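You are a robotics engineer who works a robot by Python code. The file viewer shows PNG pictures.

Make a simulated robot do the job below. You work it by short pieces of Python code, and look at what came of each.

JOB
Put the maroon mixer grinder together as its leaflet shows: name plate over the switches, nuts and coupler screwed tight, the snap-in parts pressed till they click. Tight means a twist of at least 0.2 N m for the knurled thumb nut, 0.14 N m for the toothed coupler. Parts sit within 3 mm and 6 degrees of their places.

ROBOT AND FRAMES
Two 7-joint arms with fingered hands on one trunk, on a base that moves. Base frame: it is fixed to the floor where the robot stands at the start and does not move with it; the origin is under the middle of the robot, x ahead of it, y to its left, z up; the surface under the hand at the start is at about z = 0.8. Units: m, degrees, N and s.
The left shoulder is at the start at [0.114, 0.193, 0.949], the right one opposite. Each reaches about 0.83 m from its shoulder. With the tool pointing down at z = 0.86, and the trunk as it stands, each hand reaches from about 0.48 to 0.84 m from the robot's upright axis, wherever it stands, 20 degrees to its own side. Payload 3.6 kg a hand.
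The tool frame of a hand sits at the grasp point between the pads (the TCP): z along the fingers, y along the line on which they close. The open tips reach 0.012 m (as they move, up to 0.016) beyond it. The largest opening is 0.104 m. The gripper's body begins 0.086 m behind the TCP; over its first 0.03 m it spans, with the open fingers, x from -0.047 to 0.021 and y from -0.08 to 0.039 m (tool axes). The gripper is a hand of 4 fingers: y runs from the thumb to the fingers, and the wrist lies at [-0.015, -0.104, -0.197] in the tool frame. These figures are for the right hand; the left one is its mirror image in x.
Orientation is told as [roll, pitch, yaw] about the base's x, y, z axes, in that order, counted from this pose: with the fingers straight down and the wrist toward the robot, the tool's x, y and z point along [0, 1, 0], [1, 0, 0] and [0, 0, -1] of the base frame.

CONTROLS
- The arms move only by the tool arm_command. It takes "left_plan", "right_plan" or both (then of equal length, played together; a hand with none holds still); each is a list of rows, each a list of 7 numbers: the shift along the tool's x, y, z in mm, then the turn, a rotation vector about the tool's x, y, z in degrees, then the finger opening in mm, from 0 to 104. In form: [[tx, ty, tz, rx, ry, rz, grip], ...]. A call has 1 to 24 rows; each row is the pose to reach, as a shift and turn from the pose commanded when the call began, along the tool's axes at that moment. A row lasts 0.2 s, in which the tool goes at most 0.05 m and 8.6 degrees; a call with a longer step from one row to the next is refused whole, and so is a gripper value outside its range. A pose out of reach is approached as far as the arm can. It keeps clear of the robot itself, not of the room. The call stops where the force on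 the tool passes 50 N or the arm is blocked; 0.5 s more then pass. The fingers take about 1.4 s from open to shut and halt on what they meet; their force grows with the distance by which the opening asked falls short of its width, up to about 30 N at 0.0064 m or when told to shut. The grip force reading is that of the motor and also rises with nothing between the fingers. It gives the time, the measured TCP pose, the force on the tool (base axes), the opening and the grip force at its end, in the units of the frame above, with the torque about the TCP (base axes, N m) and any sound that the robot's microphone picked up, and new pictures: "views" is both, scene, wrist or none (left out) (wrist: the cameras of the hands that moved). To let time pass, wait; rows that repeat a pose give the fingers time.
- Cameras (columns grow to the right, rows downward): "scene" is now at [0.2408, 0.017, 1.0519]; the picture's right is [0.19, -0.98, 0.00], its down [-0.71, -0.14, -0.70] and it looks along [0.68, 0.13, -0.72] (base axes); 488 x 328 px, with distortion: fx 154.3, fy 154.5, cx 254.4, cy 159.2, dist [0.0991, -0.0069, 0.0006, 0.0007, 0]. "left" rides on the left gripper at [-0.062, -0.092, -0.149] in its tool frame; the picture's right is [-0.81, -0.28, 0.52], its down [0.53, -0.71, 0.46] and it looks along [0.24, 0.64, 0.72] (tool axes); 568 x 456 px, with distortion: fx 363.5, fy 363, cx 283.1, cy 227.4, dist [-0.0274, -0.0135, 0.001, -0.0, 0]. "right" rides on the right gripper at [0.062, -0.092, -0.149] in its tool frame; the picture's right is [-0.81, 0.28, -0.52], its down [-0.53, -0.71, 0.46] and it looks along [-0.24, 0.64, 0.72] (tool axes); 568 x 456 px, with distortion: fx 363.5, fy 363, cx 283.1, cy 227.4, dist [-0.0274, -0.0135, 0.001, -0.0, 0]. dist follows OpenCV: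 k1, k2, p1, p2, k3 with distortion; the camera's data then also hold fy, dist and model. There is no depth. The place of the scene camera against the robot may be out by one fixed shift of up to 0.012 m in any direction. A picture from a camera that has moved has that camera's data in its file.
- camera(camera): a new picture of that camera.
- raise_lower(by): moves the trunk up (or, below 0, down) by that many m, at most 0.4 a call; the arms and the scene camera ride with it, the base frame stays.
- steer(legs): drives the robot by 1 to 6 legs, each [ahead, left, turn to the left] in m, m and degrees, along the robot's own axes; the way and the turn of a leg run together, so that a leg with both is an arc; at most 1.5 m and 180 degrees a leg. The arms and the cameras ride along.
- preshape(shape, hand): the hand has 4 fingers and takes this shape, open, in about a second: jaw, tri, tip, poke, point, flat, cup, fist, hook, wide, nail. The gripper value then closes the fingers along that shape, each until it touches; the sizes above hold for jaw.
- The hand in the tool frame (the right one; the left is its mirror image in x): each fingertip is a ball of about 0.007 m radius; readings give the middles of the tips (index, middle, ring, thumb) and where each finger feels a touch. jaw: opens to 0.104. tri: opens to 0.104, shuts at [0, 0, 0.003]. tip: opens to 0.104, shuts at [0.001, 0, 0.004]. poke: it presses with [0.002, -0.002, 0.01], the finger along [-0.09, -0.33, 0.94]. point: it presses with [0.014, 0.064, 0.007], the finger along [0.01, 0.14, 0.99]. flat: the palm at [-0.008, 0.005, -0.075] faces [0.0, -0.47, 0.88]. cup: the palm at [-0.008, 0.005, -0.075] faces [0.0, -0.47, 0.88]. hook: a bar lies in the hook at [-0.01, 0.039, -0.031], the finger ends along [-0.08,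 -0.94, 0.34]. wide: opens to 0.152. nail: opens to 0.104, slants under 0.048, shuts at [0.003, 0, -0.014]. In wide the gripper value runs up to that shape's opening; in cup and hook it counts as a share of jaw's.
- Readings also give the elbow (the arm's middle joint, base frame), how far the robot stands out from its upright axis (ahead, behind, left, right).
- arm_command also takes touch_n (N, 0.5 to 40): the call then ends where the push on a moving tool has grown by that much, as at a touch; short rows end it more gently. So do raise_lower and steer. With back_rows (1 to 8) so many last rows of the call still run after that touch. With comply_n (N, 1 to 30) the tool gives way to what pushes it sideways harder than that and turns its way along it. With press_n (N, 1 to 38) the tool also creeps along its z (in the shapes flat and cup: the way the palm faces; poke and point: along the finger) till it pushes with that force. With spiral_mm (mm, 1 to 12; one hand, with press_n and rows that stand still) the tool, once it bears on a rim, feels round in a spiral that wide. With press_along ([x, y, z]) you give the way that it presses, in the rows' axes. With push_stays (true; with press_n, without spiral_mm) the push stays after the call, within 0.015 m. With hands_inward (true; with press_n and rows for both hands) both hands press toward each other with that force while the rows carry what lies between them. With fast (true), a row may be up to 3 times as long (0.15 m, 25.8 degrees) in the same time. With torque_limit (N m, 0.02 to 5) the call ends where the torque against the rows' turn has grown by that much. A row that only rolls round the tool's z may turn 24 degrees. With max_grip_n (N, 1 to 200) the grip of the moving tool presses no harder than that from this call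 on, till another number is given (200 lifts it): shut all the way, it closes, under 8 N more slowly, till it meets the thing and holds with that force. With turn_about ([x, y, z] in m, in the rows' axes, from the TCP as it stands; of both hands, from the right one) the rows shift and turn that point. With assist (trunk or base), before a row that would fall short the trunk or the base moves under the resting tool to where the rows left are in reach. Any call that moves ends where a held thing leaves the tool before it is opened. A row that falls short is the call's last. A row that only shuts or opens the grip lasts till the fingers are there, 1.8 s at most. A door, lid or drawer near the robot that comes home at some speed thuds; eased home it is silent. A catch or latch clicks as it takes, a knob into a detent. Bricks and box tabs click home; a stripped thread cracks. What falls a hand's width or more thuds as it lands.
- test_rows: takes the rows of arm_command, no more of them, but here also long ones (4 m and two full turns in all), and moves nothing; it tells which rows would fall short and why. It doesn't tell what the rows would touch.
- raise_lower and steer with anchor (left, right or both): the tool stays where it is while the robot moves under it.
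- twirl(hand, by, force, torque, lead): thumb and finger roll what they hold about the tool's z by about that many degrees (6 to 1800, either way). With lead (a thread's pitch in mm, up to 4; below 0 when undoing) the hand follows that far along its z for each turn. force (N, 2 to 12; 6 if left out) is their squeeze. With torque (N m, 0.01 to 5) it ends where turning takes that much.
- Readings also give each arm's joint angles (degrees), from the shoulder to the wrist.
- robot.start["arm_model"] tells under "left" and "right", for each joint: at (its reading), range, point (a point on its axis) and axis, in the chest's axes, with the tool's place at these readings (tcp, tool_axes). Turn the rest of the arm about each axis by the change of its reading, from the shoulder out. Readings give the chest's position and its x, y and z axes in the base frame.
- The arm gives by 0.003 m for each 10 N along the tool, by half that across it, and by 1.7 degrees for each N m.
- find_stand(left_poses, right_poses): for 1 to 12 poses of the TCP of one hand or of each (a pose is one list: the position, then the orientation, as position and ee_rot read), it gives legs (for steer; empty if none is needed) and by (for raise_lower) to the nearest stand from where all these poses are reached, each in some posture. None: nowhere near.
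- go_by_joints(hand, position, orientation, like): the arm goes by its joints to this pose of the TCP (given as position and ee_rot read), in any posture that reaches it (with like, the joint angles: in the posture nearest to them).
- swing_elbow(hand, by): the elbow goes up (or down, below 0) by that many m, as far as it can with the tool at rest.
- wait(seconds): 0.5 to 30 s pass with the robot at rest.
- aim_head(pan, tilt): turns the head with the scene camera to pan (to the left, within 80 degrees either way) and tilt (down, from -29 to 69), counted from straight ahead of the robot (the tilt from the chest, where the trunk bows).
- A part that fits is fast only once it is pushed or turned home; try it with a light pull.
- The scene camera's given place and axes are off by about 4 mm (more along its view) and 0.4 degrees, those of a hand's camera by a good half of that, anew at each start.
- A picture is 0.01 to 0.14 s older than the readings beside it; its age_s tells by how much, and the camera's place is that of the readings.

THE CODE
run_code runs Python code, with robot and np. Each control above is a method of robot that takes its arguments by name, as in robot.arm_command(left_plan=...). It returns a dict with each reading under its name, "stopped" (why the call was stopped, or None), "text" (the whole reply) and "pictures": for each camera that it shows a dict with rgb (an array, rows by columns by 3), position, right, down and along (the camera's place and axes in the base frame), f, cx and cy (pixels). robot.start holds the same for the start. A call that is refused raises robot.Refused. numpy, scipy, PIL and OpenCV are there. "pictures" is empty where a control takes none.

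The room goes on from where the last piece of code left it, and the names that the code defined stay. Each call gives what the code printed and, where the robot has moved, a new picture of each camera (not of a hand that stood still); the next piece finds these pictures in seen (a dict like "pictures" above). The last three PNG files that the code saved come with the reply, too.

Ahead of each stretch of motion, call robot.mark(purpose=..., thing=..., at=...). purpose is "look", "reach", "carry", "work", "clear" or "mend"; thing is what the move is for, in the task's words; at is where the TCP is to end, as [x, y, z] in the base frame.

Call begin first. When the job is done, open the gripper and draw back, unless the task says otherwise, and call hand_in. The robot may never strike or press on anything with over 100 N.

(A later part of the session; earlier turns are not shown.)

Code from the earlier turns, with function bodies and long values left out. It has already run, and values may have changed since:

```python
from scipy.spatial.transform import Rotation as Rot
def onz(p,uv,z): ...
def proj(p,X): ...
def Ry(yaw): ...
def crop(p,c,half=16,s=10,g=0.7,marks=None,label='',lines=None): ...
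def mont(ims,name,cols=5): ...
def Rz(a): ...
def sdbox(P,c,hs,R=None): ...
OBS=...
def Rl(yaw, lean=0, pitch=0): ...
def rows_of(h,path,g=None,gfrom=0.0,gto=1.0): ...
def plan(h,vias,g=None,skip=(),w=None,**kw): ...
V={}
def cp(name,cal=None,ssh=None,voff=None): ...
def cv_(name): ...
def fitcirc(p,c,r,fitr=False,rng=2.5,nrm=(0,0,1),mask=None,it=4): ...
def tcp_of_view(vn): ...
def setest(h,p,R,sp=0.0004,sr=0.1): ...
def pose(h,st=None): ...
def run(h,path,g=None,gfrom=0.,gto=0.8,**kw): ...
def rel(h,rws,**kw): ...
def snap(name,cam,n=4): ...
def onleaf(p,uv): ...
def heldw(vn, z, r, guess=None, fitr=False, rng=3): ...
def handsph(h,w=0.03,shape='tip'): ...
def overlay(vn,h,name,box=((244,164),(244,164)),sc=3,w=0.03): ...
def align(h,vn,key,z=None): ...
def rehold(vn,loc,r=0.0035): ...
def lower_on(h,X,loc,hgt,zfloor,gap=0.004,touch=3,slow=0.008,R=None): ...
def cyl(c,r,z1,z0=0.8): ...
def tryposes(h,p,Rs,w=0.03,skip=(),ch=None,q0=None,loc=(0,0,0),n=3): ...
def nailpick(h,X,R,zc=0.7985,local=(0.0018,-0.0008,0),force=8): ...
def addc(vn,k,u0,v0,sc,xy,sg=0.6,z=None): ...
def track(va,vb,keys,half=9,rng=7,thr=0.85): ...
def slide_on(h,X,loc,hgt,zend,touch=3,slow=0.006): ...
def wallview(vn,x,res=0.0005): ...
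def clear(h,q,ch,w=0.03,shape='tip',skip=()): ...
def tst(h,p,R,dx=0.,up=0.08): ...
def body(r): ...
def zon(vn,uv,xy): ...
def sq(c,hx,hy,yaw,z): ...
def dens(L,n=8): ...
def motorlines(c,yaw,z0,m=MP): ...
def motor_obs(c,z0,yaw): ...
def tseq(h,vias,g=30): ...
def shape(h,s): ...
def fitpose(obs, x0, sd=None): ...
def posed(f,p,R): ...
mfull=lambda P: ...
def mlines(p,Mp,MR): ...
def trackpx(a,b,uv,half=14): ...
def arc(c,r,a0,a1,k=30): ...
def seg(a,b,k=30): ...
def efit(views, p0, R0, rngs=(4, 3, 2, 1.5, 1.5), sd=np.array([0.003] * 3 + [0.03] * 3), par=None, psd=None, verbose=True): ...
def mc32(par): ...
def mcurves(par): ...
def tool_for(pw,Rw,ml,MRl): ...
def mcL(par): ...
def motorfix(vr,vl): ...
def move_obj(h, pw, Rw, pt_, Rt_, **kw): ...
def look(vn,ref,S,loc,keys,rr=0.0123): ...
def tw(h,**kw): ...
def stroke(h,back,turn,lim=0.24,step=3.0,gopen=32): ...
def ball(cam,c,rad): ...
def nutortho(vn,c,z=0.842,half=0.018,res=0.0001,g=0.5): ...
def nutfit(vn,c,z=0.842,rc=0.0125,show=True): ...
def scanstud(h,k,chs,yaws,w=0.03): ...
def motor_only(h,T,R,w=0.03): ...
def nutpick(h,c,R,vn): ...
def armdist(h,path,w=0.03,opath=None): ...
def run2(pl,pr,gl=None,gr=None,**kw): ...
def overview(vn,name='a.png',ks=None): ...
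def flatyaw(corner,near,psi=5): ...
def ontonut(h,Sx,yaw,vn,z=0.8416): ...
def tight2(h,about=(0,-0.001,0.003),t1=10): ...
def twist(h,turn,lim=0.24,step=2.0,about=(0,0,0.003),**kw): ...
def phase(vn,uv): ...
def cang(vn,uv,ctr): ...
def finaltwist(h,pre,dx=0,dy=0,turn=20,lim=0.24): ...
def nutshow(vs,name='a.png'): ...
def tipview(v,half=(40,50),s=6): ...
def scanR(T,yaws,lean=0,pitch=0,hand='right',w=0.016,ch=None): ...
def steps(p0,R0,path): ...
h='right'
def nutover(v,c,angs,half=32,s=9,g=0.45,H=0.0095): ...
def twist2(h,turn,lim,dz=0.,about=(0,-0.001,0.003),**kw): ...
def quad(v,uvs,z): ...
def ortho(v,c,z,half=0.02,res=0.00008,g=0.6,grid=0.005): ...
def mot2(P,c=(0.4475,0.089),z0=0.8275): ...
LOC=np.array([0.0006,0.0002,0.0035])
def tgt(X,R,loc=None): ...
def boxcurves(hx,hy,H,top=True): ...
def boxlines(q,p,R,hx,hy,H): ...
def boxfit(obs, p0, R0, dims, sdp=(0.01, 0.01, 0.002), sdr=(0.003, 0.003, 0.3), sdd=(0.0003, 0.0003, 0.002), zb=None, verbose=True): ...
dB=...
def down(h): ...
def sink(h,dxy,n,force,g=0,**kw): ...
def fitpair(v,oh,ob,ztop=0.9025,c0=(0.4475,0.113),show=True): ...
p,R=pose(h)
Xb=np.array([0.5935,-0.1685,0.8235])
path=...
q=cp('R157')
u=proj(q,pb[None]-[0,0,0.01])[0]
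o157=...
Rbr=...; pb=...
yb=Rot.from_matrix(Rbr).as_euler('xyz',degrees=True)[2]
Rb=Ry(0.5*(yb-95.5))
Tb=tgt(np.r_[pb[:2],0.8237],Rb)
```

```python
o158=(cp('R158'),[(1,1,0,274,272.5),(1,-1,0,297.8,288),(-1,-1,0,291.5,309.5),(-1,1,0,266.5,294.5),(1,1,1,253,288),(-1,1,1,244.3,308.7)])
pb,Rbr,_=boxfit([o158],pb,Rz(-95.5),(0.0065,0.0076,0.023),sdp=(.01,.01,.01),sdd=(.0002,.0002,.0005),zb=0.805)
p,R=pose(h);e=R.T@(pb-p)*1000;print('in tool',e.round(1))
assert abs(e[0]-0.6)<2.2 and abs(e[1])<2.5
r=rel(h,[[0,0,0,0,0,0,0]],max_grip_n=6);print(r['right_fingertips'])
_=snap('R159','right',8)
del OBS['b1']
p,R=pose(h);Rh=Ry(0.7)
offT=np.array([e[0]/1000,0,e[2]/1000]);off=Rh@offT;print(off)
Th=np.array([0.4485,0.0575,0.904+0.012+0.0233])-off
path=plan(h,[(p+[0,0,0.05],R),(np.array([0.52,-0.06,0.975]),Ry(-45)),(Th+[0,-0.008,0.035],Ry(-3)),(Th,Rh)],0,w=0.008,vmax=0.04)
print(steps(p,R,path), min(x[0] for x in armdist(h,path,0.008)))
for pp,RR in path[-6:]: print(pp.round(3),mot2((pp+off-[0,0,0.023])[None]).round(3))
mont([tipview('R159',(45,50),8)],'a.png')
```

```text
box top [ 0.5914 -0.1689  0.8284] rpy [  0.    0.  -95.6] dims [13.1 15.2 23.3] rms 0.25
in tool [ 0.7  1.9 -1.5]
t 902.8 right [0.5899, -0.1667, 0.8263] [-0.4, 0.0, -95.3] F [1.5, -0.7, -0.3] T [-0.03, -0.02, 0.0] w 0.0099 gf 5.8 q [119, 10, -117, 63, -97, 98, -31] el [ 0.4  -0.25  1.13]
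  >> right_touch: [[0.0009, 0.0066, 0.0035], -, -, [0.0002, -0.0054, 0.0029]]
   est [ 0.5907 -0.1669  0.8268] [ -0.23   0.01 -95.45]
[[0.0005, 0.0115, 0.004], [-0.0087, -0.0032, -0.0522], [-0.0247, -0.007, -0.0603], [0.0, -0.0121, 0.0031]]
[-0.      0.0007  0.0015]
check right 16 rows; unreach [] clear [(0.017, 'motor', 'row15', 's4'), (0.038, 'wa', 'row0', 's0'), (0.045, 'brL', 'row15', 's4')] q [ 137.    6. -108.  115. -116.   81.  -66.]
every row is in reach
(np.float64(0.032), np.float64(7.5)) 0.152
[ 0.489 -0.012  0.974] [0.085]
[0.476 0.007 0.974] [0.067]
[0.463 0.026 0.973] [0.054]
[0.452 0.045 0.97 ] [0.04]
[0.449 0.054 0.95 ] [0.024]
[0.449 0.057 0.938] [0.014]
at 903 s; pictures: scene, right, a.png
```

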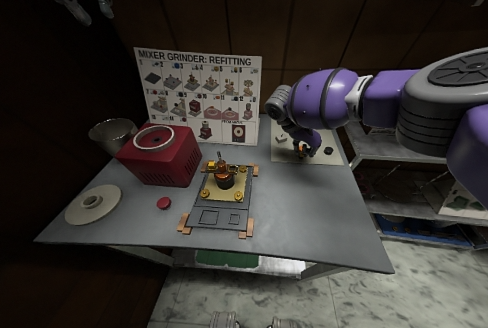

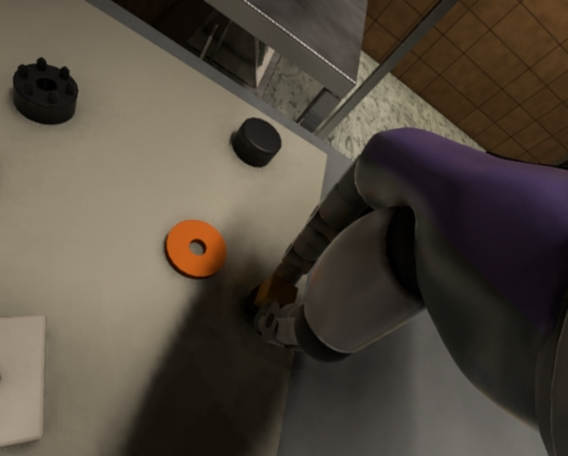

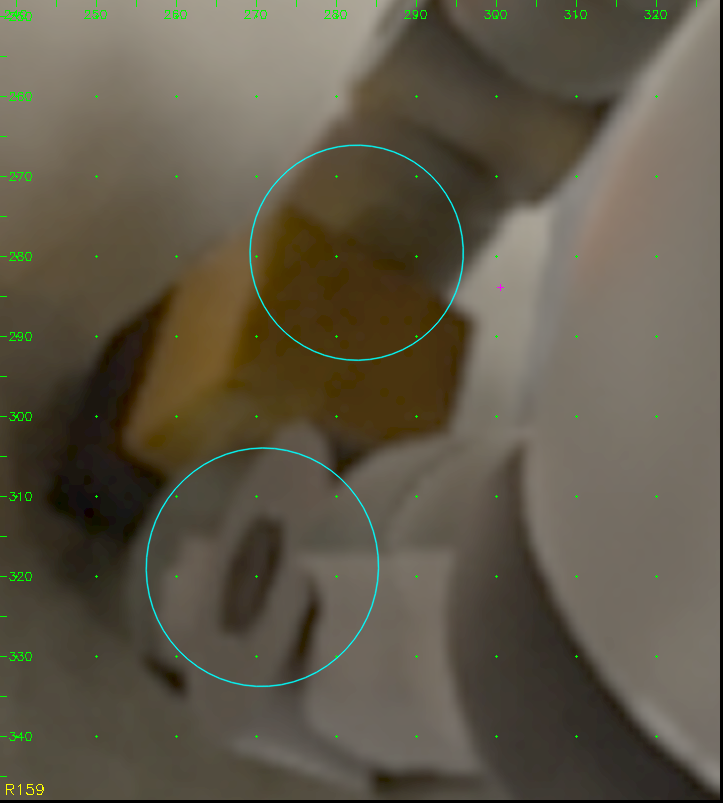

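```python
robot.mark(purpose='carry',thing='brush',at=(Th-[0,0,0.022]).tolist())
r=run(h,path,0)
_=snap('R160','right',20)
mont([crop(cp('R160'),(262,308),(52,45),10,g=0.45)],'a.png')
```

```text
t 906.5 right [0.4474, 0.0576, 0.9368] [0.1, 0.0, 0.7] F [0.5, -0.2, -0.5] T [-0.02, -0.01, 0.01] w 0.0119 gf 5.5 q [138, 6, -108, 116, -116, 80, -66] el [ 0.38 -0.23  1.24]
  >> right_touch: [[0.0014, 0.0071, 0.0039], -, -, [0.0, -0.0063, 0.0023]]
   est [0.4478 0.0574 0.9371] [0.08 0.   0.7 ]
at 907 s; pictures: scene, right, a.png
```

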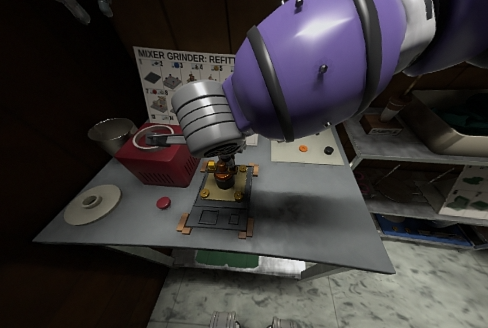

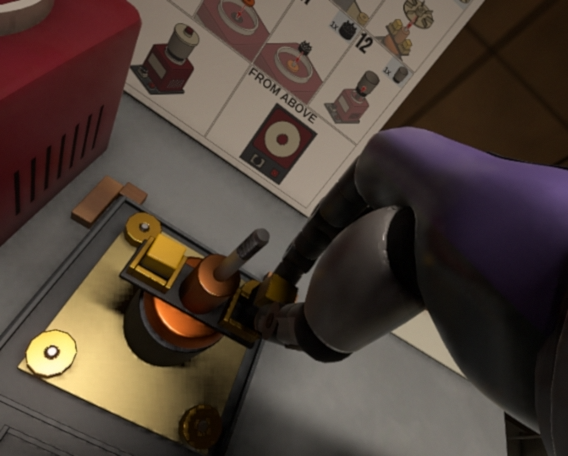

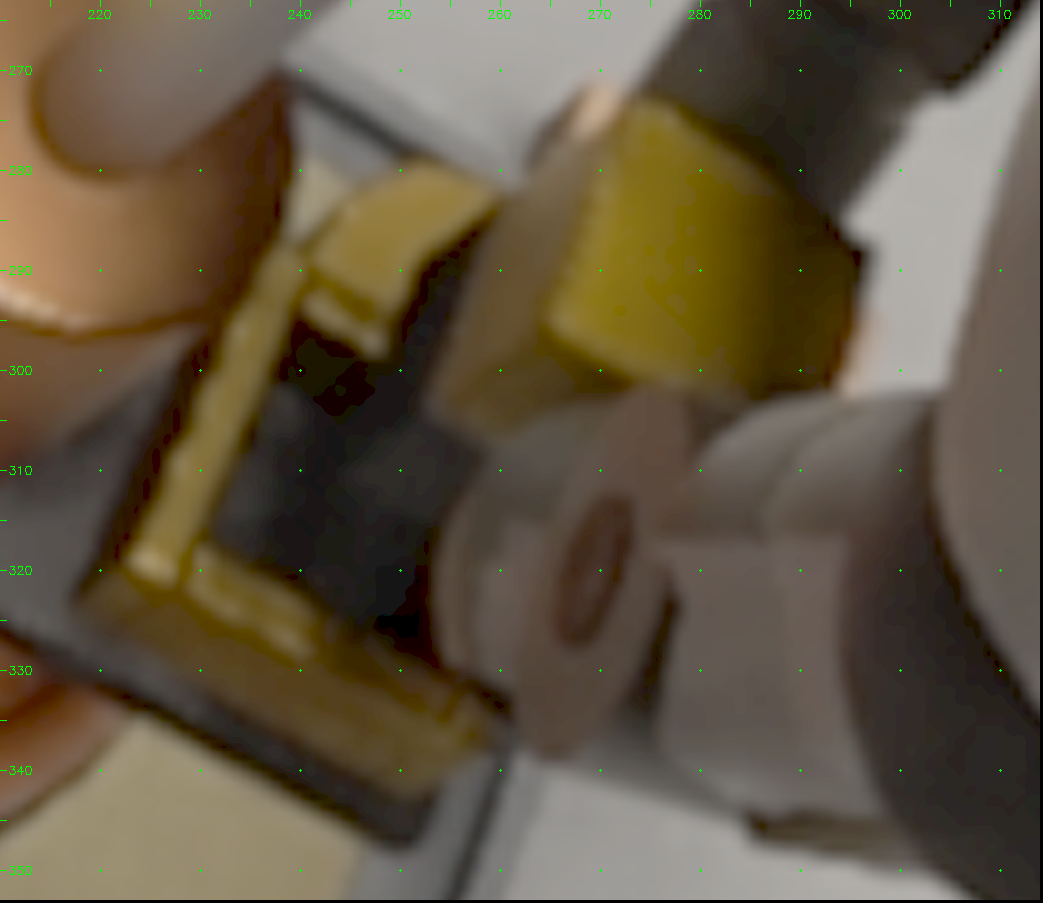

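```python
def fitpair(v,oh,ob,ztop=0.9037,c0=(0.4485,0.0575),show=True,sdz=0.0003):
    q=cp(v);P,Rr=tcp_of_view(v)
    ph,Rh_,_=boxfit([(q,oh)],np.r_[c0,ztop],Rz(0.7),(0.0108,0.0117,0.0104),sdp=(.01,.01,.0002),sdr=(.003,.003,.01),sdd=(.0001,.0001,.0004))
    pb,Rb_,_=boxfit([(q,ob)],P+off,Rz(0.7),(0.0065,0.0076,0.0232),sdp=(.003,.003,sdz),sdr=(.04,.04,.1),sdd=(.0001,.0001,.0001))
    bb=pb-Rb_[:,2]*0.0232;print('TCP',P.round(4),'bottom',bb.round(4),'holder-bottom',((ph-bb)*1000).round(1))
    if show: mont([crop(q,(260,305),(45,40),8,g=0.35),crop(q,(260,305),(45,40),8,g=0.4,lines=boxlines(q,ph,Rh_,0.0079,0.009,0.0)+boxlines(q,pb,Rb_,*dB))],'a.png')
    return ph,pb,Rb_,bb
OBR=[(1,1,0,273.3,271.5),(1,-1,0,297.3,287.5),(-1,1,0,264.5,295.3),(-1,1,.55,252.5,303.7),(1,1,.55,260,282.5)]
res=fitpair('R160',[(1,1,0,237.3,286.7),(-1,1,0,222.3,319.5),(-1,1,1,217,323.3),(-1,-1,0,259.5,338),(-1,-1,1,252.5,343)],OBR)
```

```text
box top [0.4477 0.0585 0.9037] rpy [-0.1 -0.   1.1] dims [21.5 23.5  9.7] rms 0.57
box top [0.4488 0.0578 0.9386] rpy [-0.   1.3  1.4] dims [13.3 15.3 23.2] rms 0.59
TCP [0.4473 0.0566 0.9369] bottom [0.4483 0.0578 0.9154] holder-bottom [ -0.5   0.7 -11.7]
at 907 s; pictures: a.png
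```

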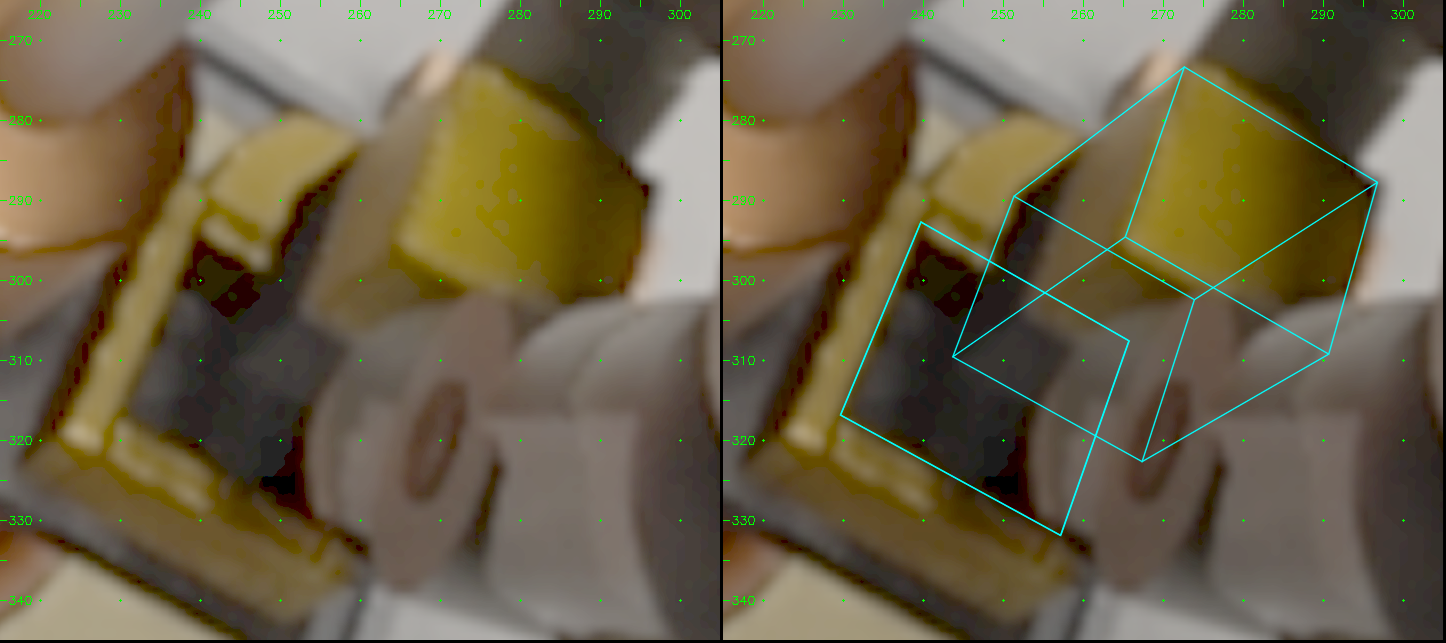

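```python
p,R=pose(h)
d=np.array([-0.0005,0.0007,0])
r=run(h,[(p+d+[0,0,-z],R) for z in (0.004,0.008,0.0095)],0)
_=snap('R161','right',20)
mont([crop(cp('R161'),(262,305),(48,42),11,g=0.4)],'a.png')
```

```text
t 907.6 right [0.4452, 0.0552, 0.9275] [0.1, 0.0, 0.7] F [1.0, 0.7, -0.9] T [0.02, -0.05, 0.01] w 0.01 gf 6.1 q [137, 5, -109, 116, -117, 80, -64] el [ 0.38 -0.23  1.23]
  >> right_touch: [[0.001, 0.0073, 0.0038], -, -, [0.0004, -0.0067, 0.0028]]
   est [0.4463 0.0566 0.9275] [ 0.03 -0.01  0.72]
at 908 s; pictures: scene, right, a.png
```

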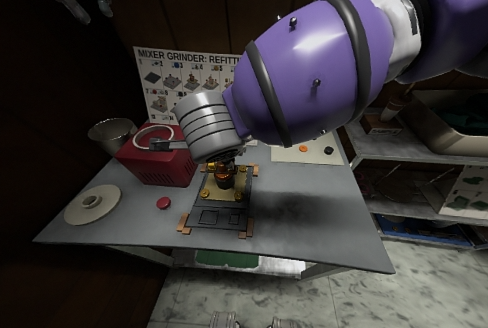

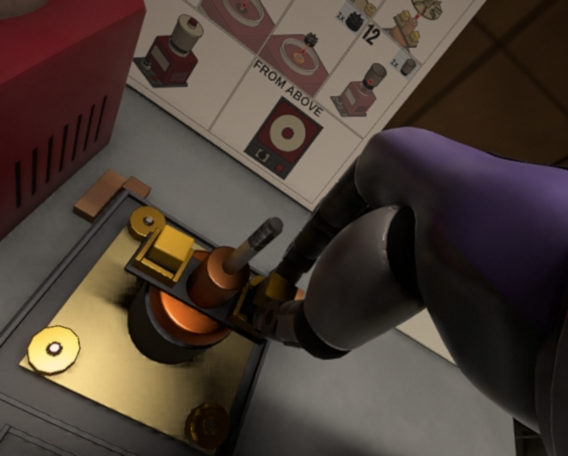

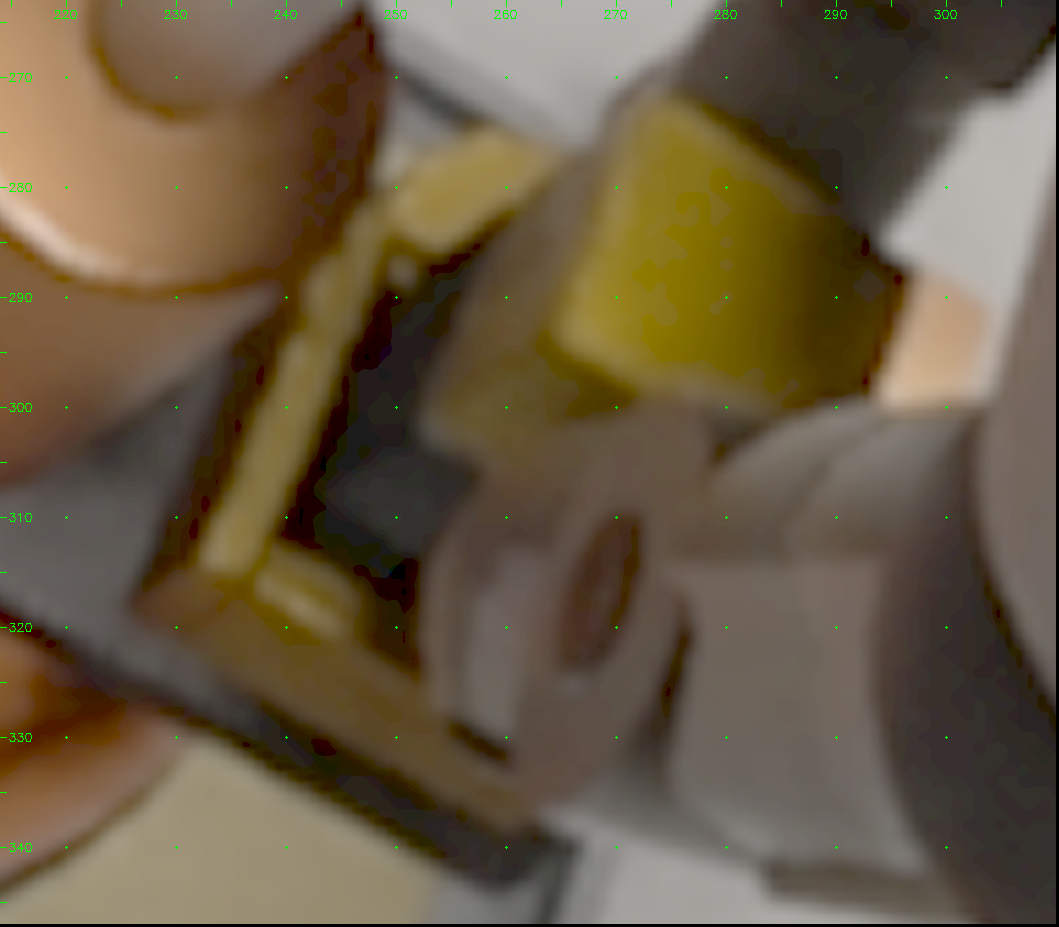

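```python
OBR=[(1,1,0,273.3,271.3),(1,-1,0,297.3,287.5),(-1,1,0,264.5,294.5),(-1,1,.55,252,303),(1,1,.55,260,282.5),(-1,1,1,243.3,309.3)]
res=fitpair('R161',[(1,1,0,247,280),(-1,1,0,231.7,314),(-1,1,1,225.3,318.3),(-1,-1,1,261,339.3)],OBR)
dd=res[0]-res[3]
assert np.abs(dd[:2]).max()<0.0013
p,R=pose(h);d=np.r_[dd[:2],0]
r=run(h,[(p+d+[0,0,-z],R) for z in (0.0005,0.002,0.004,0.006,0.008,0.010)],0,touch_n=2)
_=snap('R162','right',12)
mont([crop(cp('R162'),(262,305),(48,42),11,g=0.4)],'b.png')
```

```text
box top [0.4475 0.0579 0.9037] rpy [-0.  -0.   0.4] dims [21.7 23.5 10. ] rms 0.43
box top [0.448  0.0582 0.929 ] rpy [-0.   1.7  0.4] dims [13.2 15.3 23.2] rms 0.52
TCP [0.4464 0.0568 0.9274] bottom [0.4473 0.0582 0.9058] holder-bottom [ 0.2 -0.3 -2.1]
t 909.3 right [0.4471, 0.0565, 0.9173] [0.1, 0.0, 0.7] F [-0.1, -0.3, 0.3] T [-0.02, -0.03, -0.04] w 0.0077 gf 6.5 q [136, 5, -110, 115, -119, 80, -64] el [ 0.39 -0.22  1.23]
  >> right_touch: [[0.0022, 0.0069, 0.0037], -, -, [0.0005, -0.0069, 0.0032]]
   est [0.4467 0.0565 0.9174] [ 0.04 -0.01  0.71]
at 909 s; pictures: scene, right, a.png, b.png
```

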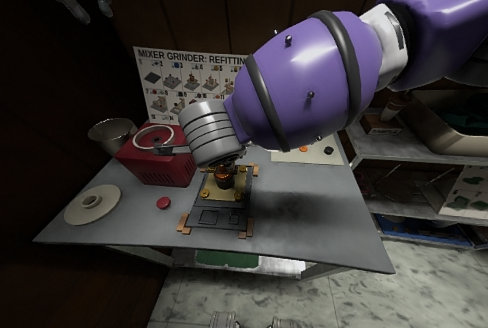

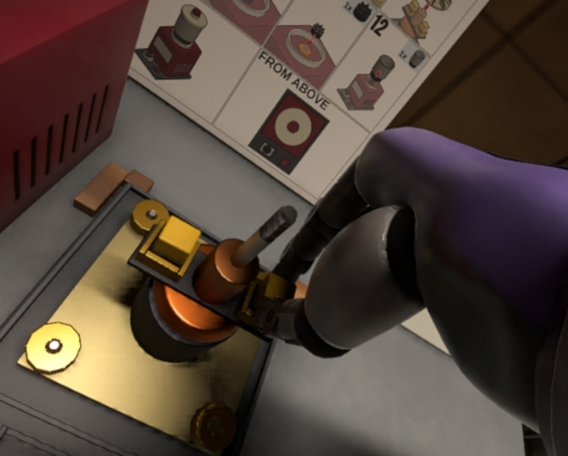

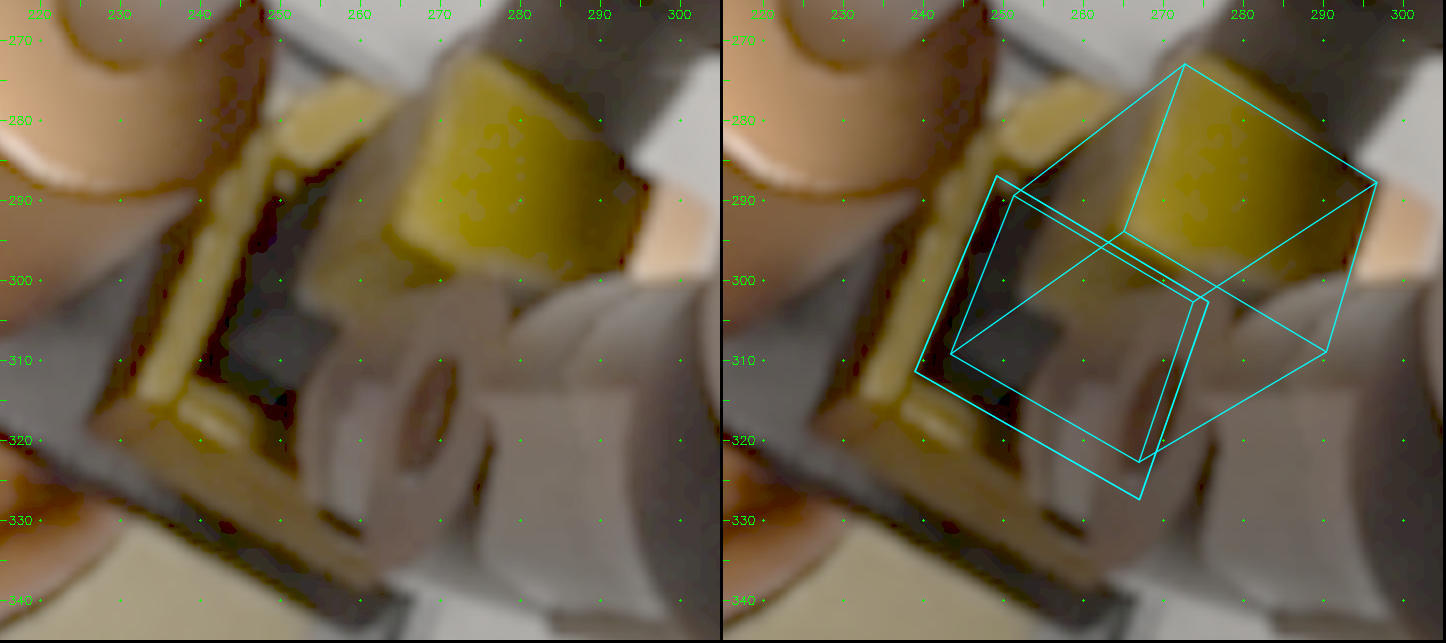

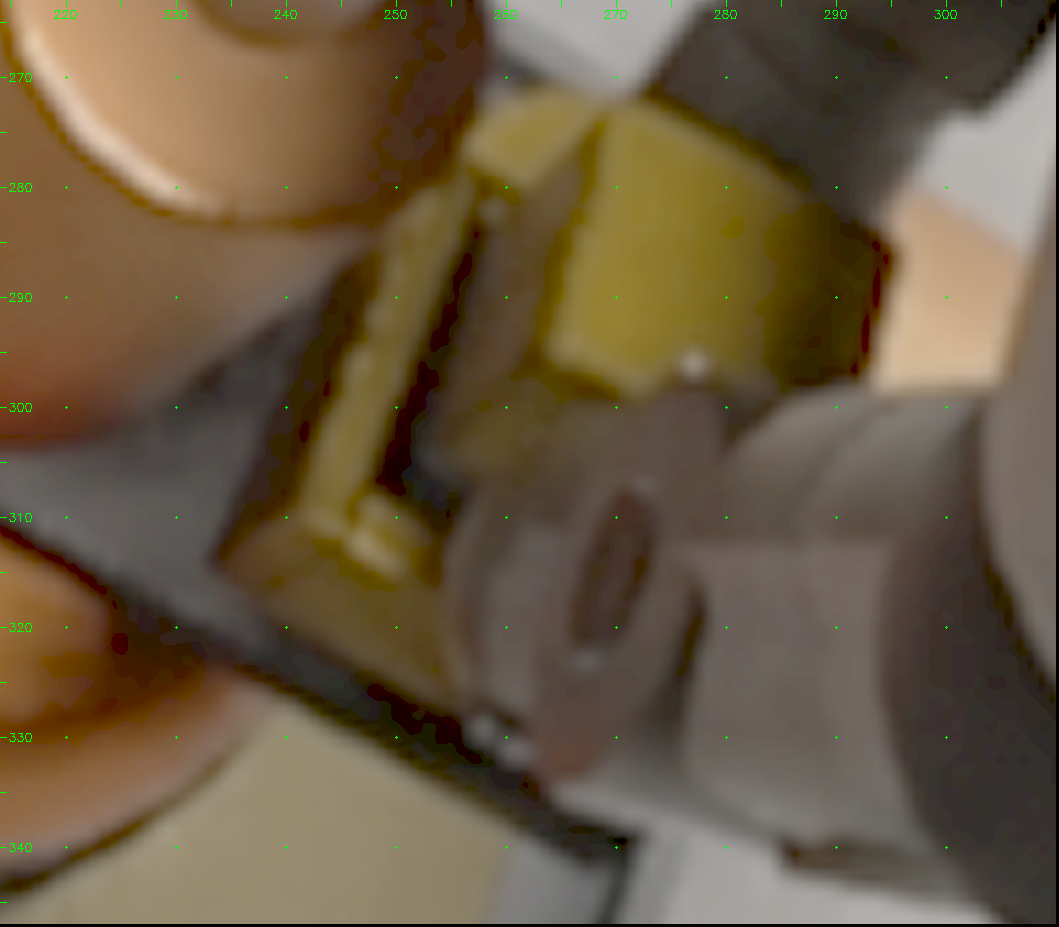

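```python
robot.mark(purpose='work',thing='brush',at=[0.4435,0.0575,0.93])
r=rel(h,[[0,0,0,0,0,0,22]])
p,R=pose(h)
T1=np.array([0.4475-0.004,0.0578-0.001,0.934])
rws=rows_of(h,[(p+[0,0,0.008],R),(p+[0,0,0.017],R),(T1,R)],22)+rows_of(h,[(T1,R)],0)
r=rel(h,rws,max_grip_n=8)
r=sink(h,(0,0),12,12)
_=snap('R163','right',8)
mont([crop(cp('R163'),(260,300),(55,45),10,g=0.45)],'a.png')
```

```text
t 910.8 right [0.4471, 0.0567, 0.9175] [0.1, 0.0, 0.7] F [0.3, -0.1, 0.0] T [0.01, -0.02, 0.02] w 0.0233 gf 0.0 q [136, 5, -110, 115, -119, 80, -64] el [ 0.39 -0.22  1.23]
   est [0.447  0.0566 0.9173] [ 0.04 -0.02  0.69]
t 913.2 right [0.4446, 0.0581, 0.9337] [0.1, 0.0, 0.7] F [0.7, 0.0, 0.5] T [-0.01, -0.01, 0.0] w 0.0003 gf 7.5 q [138, 5, -108, 116, -116, 81, -65] el [ 0.38 -0.23  1.24]
   est [0.4437 0.057  0.934 ] [ 0.05 -0.02  0.69]
t 916.1 right [0.4431, 0.0592, 0.9279] [0.4, -0.6, 0.6] F [-0.4, 0.5, 13.0] T [0.04, -0.06, 0.02] w 0.0003 gf 7.7 q [137, 5, -109, 116, -118, 81, -64] el [ 0.38 -0.22  1.23]
  >> right_touch: [[0.0048, 0.003, 0.0103], -, -, -]
  >> heard: snap
   est [0.4431 0.0592 0.9279] [ 0.4 -0.6  0.6]
[0.0021, 0.0008, 0.0028] [-0.0011, -0.0091, 0.0039]
at 916 s; pictures: scene, right, a.png
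```

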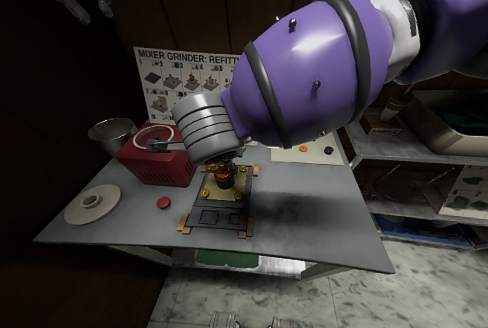

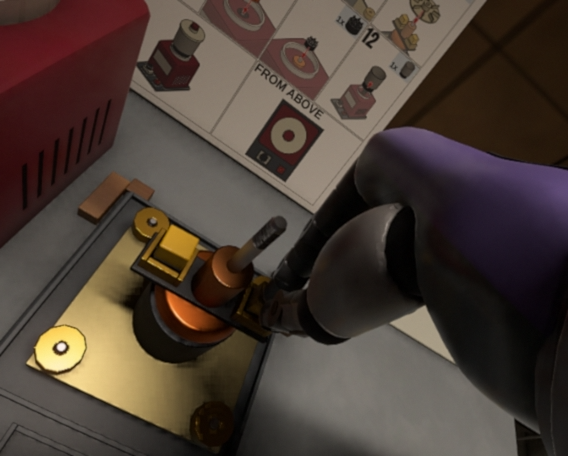

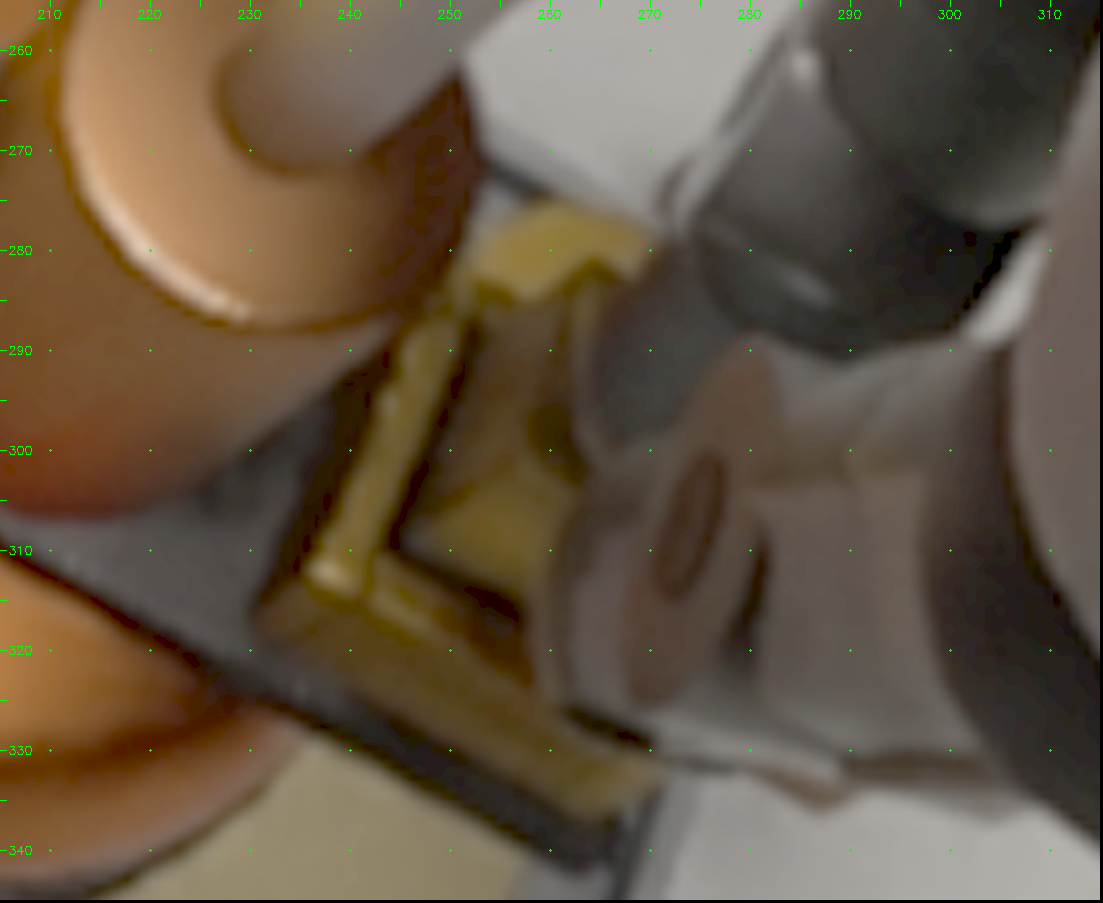

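```python
OBS['brR']=lambda P:sdbox(P,(0.448,0.058,0.905),(0.0066,0.0077,0.012))
p,R=pose(h);setest(h,p-[0,0,0.005],R,0.0015,0.3)
def views_of(c3,n=14):
    o=[]
    for v in V:
        q=cp(v)
        if V[v]['cam']=='scene': continue
        d=np.array(c3)-q['position']
        if d@q['along']<0.05: continue
        u=proj(q,np.array([c3]))[0]
        if 15<u[0]<553 and 15<u[1]<441: o.append((float(round(np.linalg.norm(d),3)),v,u.round(0).tolist()))
    return sorted(o)[:n]
cf=(0.7628,-0.1458,0.812);print(views_of(cf))
mont([crop(cv_(v),proj(cv_(v),np.array([cf]))[0],90,3,g=0.7,label=v) for v in ('R68','R69','R105','R106','R31','R30')],'a.png',3)
```

```text
[(0.183, 'R26', [429.0, 392.0]), (0.183, 'R27', [429.0, 392.0]), (0.203, 'R25', [396.0, 399.0]), (0.262, 'R69', [230.0, 93.0]), (0.281, 'R4', [366.0, 192.0]), (0.282, 'R5', [366.0, 192.0]), (0.282, 'R68', [216.0, 122.0]), (0.289, 'R24', [234.0, 292.0]), (0.307, 'R3', [330.0, 220.0]), (0.323, 'R16', [503.0, 288.0]), (0.325, 'R17', [502.0, 286.0]), (0.332, 'R14', [480.0, 271.0]), (0.336, 'R10', [470.0, 278.0]), (0.338, 'R12', [467.0, 280.0])]
at 916 s; pictures: a.png
```

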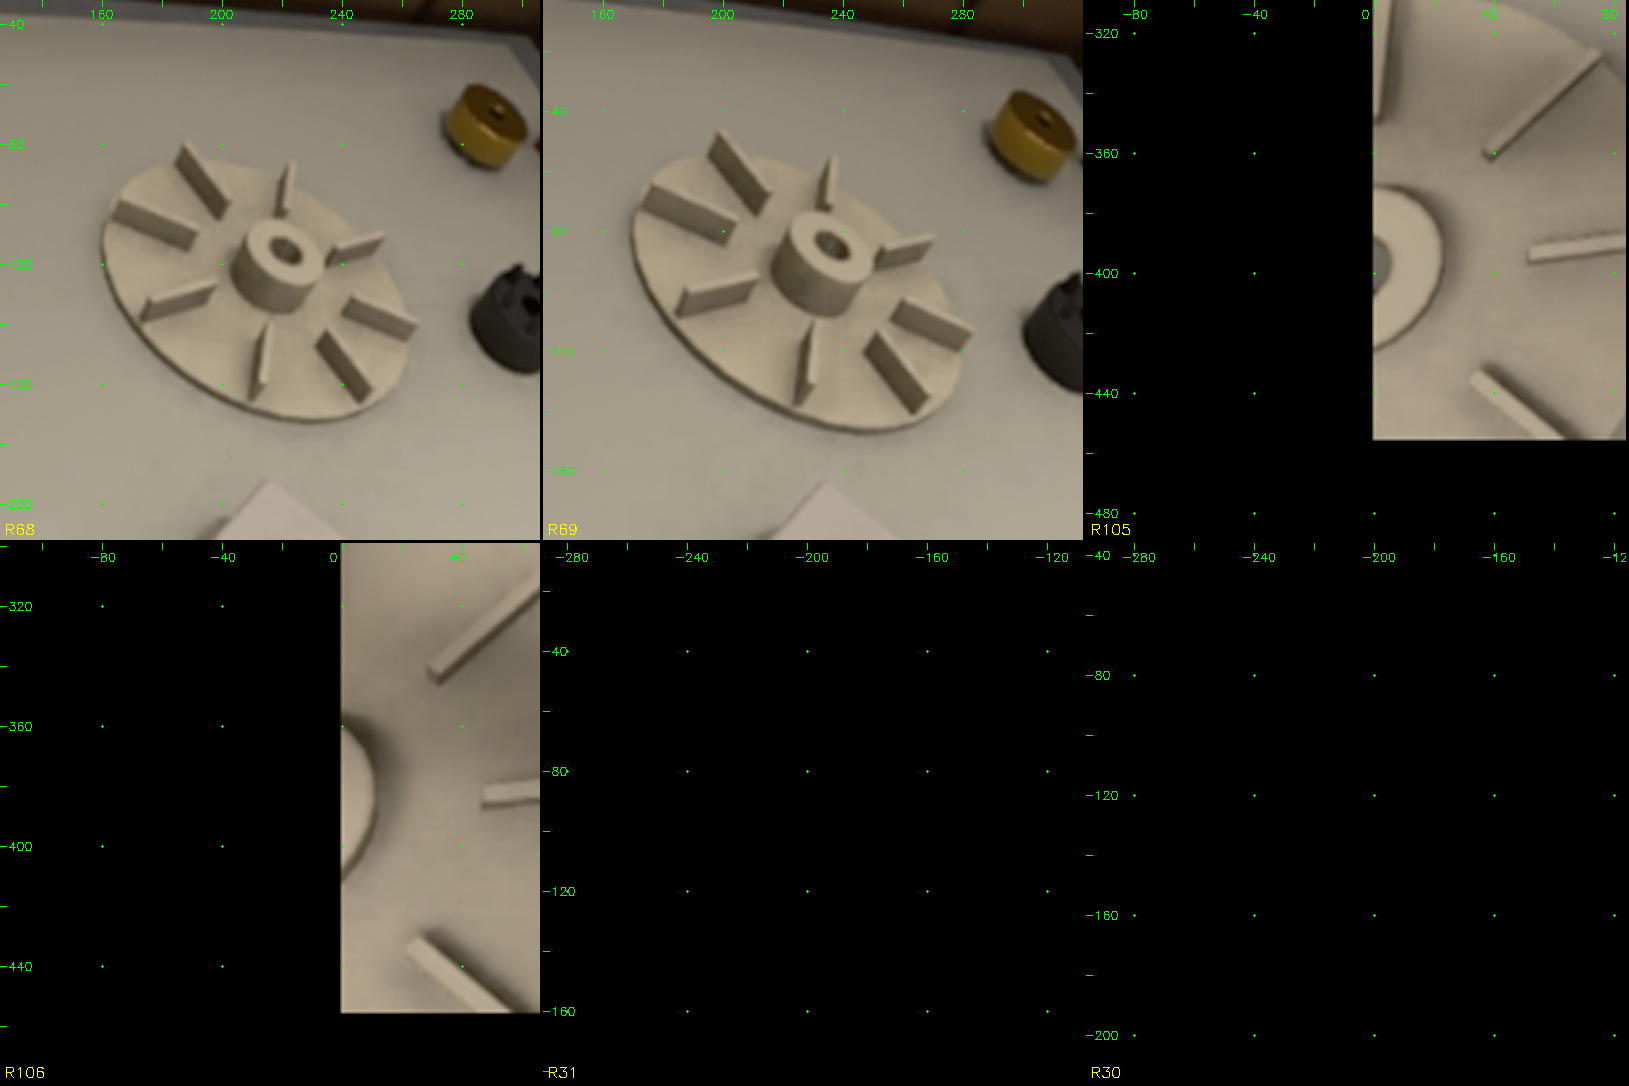

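```python
mont([ortho(v,cf,z,half=0.045,res=0.00016,g=0.8,grid=0.01) for v,z in (('R68',0.8135),('R69',0.8135),('R105',0.8135),('R4',0.8135),('R69',0.82),('R69',0.807))],'a.png',3)
for v in ('R68','R69','R4','R24'): print(v,cv_(v)['position'].round(3))
```

```text
R68 [0.626 0.018 0.996]
R69 [0.627 0.017 0.966]
R4 [ 0.532 -0.103  0.964]
R24 [ 0.674 -0.043  1.067]
at 916 s; pictures: a.png
```

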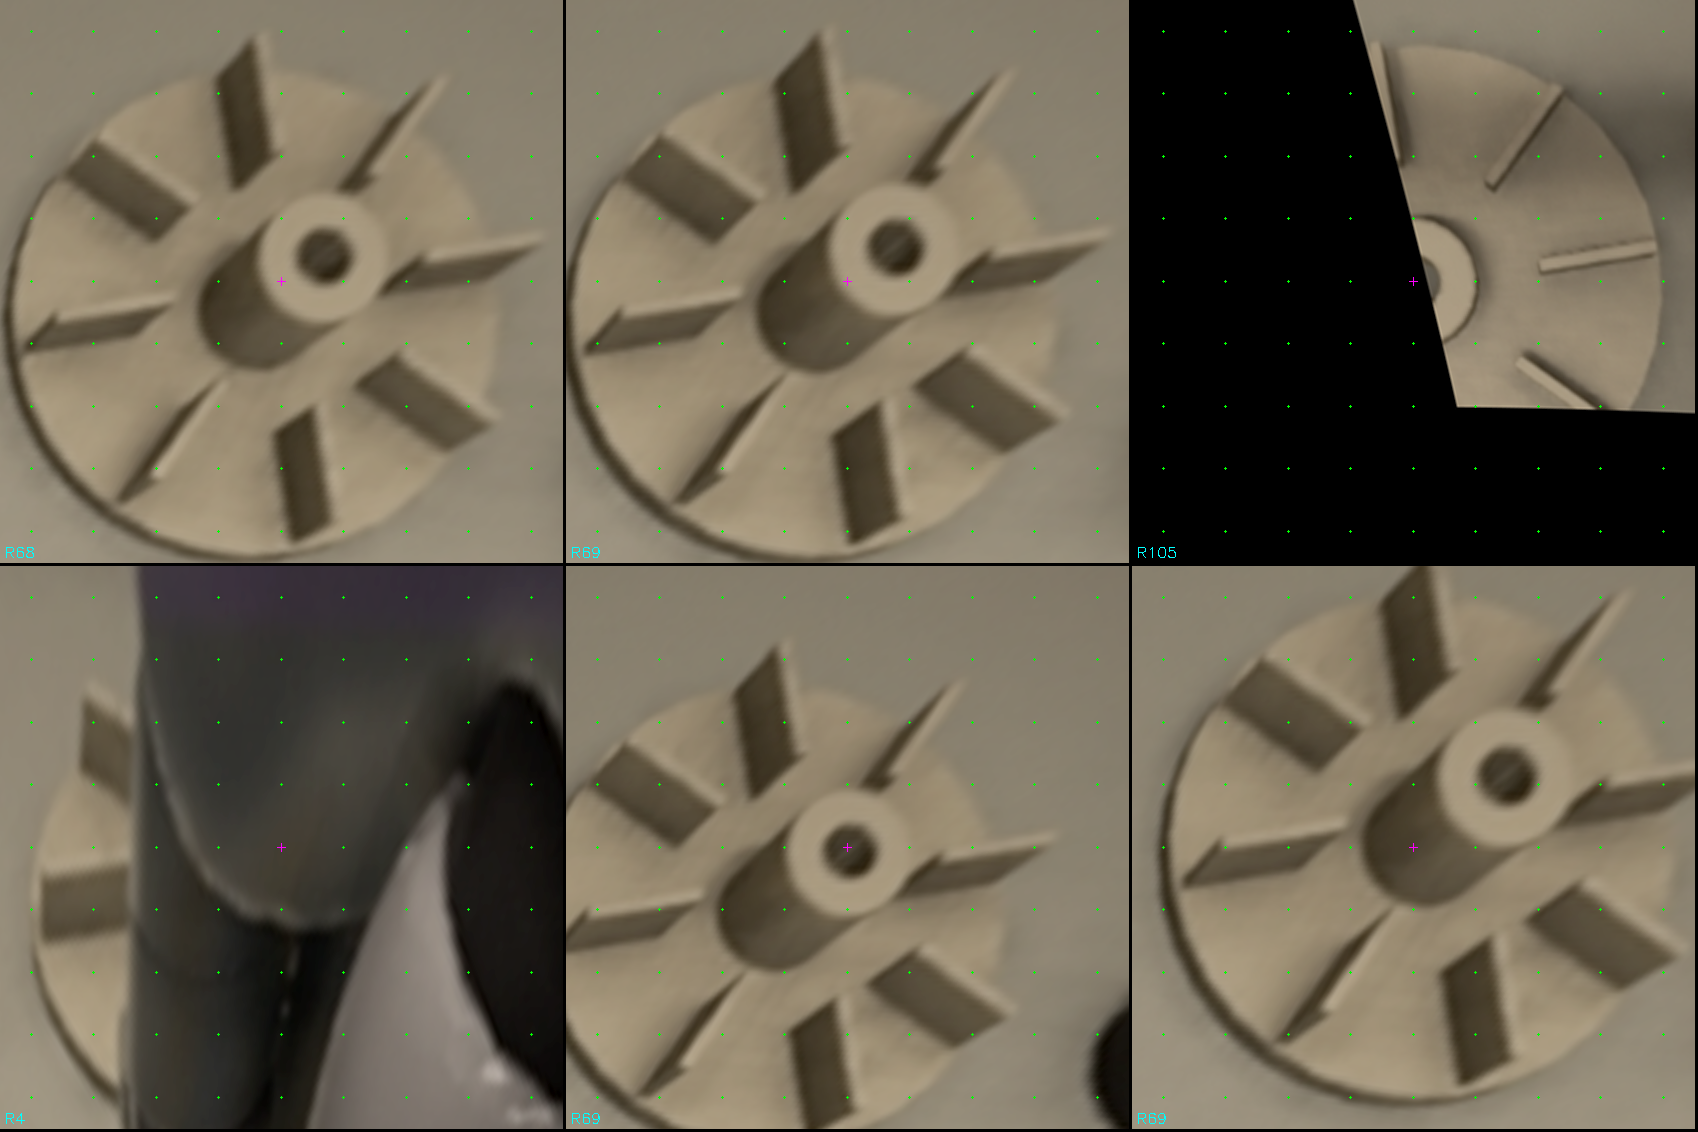

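```python
p,R=pose(h)
Rf=Ry(-13.5);Xf=np.array([0.7628,-0.1458,0.8165]);Tf=tgt(Xf,Rf)
path=plan(h,[(p+[0,-0.006,0.045],R),(np.array([0.52,-0.01,0.985]),Ry(-3)),(np.array([0.74,-0.135,0.91]),Rf),(Tf+[0,0,0.035],Rf)],27,skip=('brR',))
print(steps(p,R,path), min(x[0] for x in armdist(h,path,0.02)))
robot.mark(purpose='reach',thing='fan',at=Tf.tolist())
r=run(h,path,28,gfrom=0.15,max_grip_n=8)
_=snap('R164','right',10)
q=cp('R164');u=proj(q,np.array([cf]))[0]
mont([crop(q,u,90,6,g=0.7)],'a.png')
```

```text
check right 13 rows; unreach [] clear [(0.023, 'motor', 'row0', 's0'), (0.027, 'fan', 'row12', 's4'), (0.048, 'brL', 'row0', 's0')] q [ 116.    8. -111.   36. -105.   49. -124.]
every row is in reach
(np.float64(0.041), np.float64(1.6)) 0.16
t 919.5 right [0.7612, -0.1476, 0.8555] [-0.4, 0.7, -13.4] F [0.5, 0.1, 0.4] T [-0.01, -0.03, 0.0] w 0.0267 gf 0.1 q [116, 8, -109, 36, -106, 50, -125] el [ 0.39 -0.24  1.12]
   est [ 0.7615 -0.1473  0.8554] [ -0.32   0.56 -13.42]
at 919 s; pictures: scene, right, a.png
```

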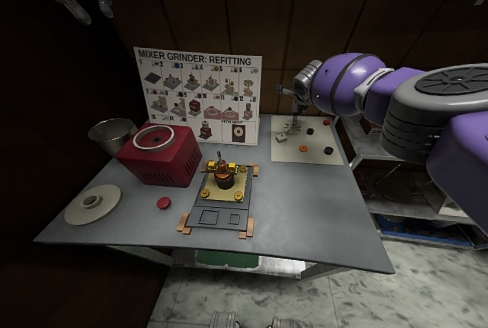

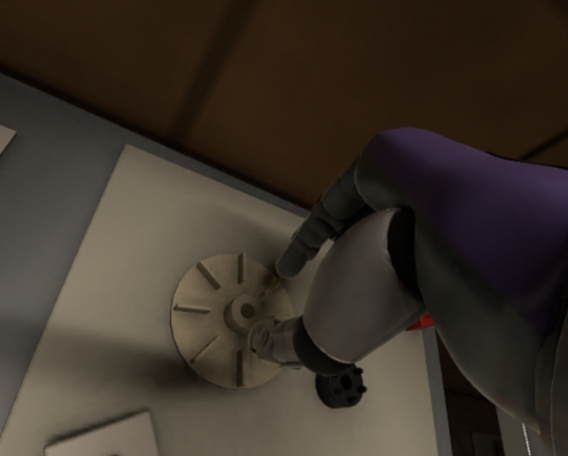

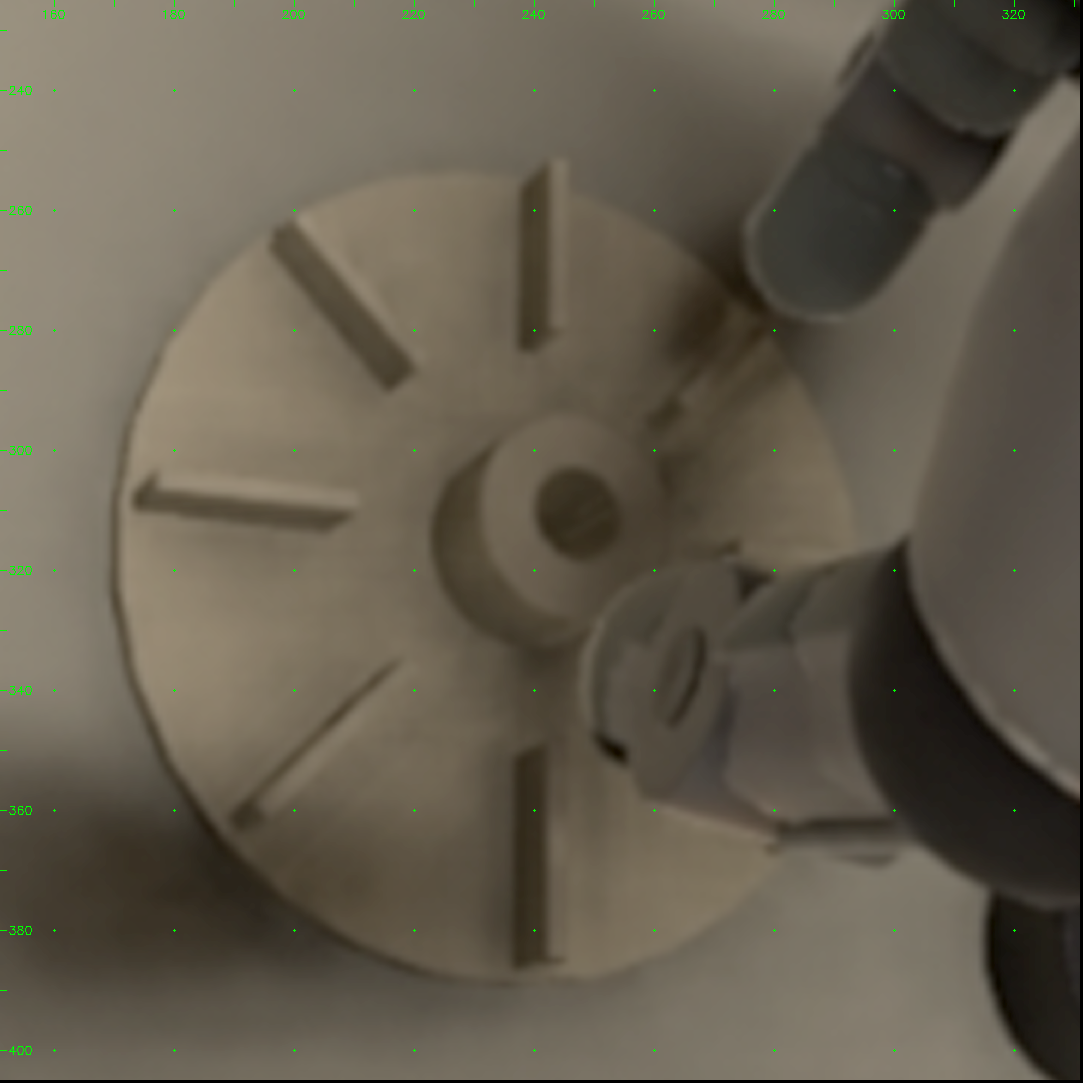

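```python
q=cp('R164')
c0=onz(q,np.array([247.3,310.5]),0.82);print(c0)
for z in (0.819,0.820,0.821):
    print('hole',fitcirc(q,onz(q,np.array([247.3,310.5]),z),0.0046,True))
msk=lambda u:((u[:,0]<275)&~((u[:,0]>245)&(u[:,1]>315)&(u[:,1]<365))).astype(float)
for z in (0.805,0.807): print('rim',fitcirc(q,np.r_[c0[:2],z],0.040,True,mask=msk))
print('hubfoot',fitcirc(q,np.r_[c0[:2],0.807],0.0103,False,mask=lambda u:((u[:,0]<240)&(u[:,1]>303)).astype(float)))
mont([ortho('R164',c0,0.807,half=0.045,res=0.00012,g=0.8,grid=0.01)],'a.png')
```

```text
[ 0.7633 -0.1458  0.82  ]
hole (array([ 0.7637, -0.1462,  0.819 ]), np.float64(0.0044158688243413026), 0.08905452112145165)
hole (array([ 0.7632, -0.1458,  0.82  ]), np.float64(0.004393709255099489), 0.08081054447052459)
hole (array([ 0.7628, -0.1454,  0.821 ]), np.float64(0.004366988407651157), 0.09335677731041293)
rim (array([ 0.7644, -0.147 ,  0.805 ]), np.float64(0.040713620555310574), 0.20145931755011037)
rim (array([ 0.7637, -0.1462,  0.807 ]), np.float64(0.040299825935346915), 0.18873677211245)
hubfoot (array([ 0.7639, -0.1466,  0.807 ]), 0.0103, 0.2829521141184391)
at 919 s; pictures: a.png
```

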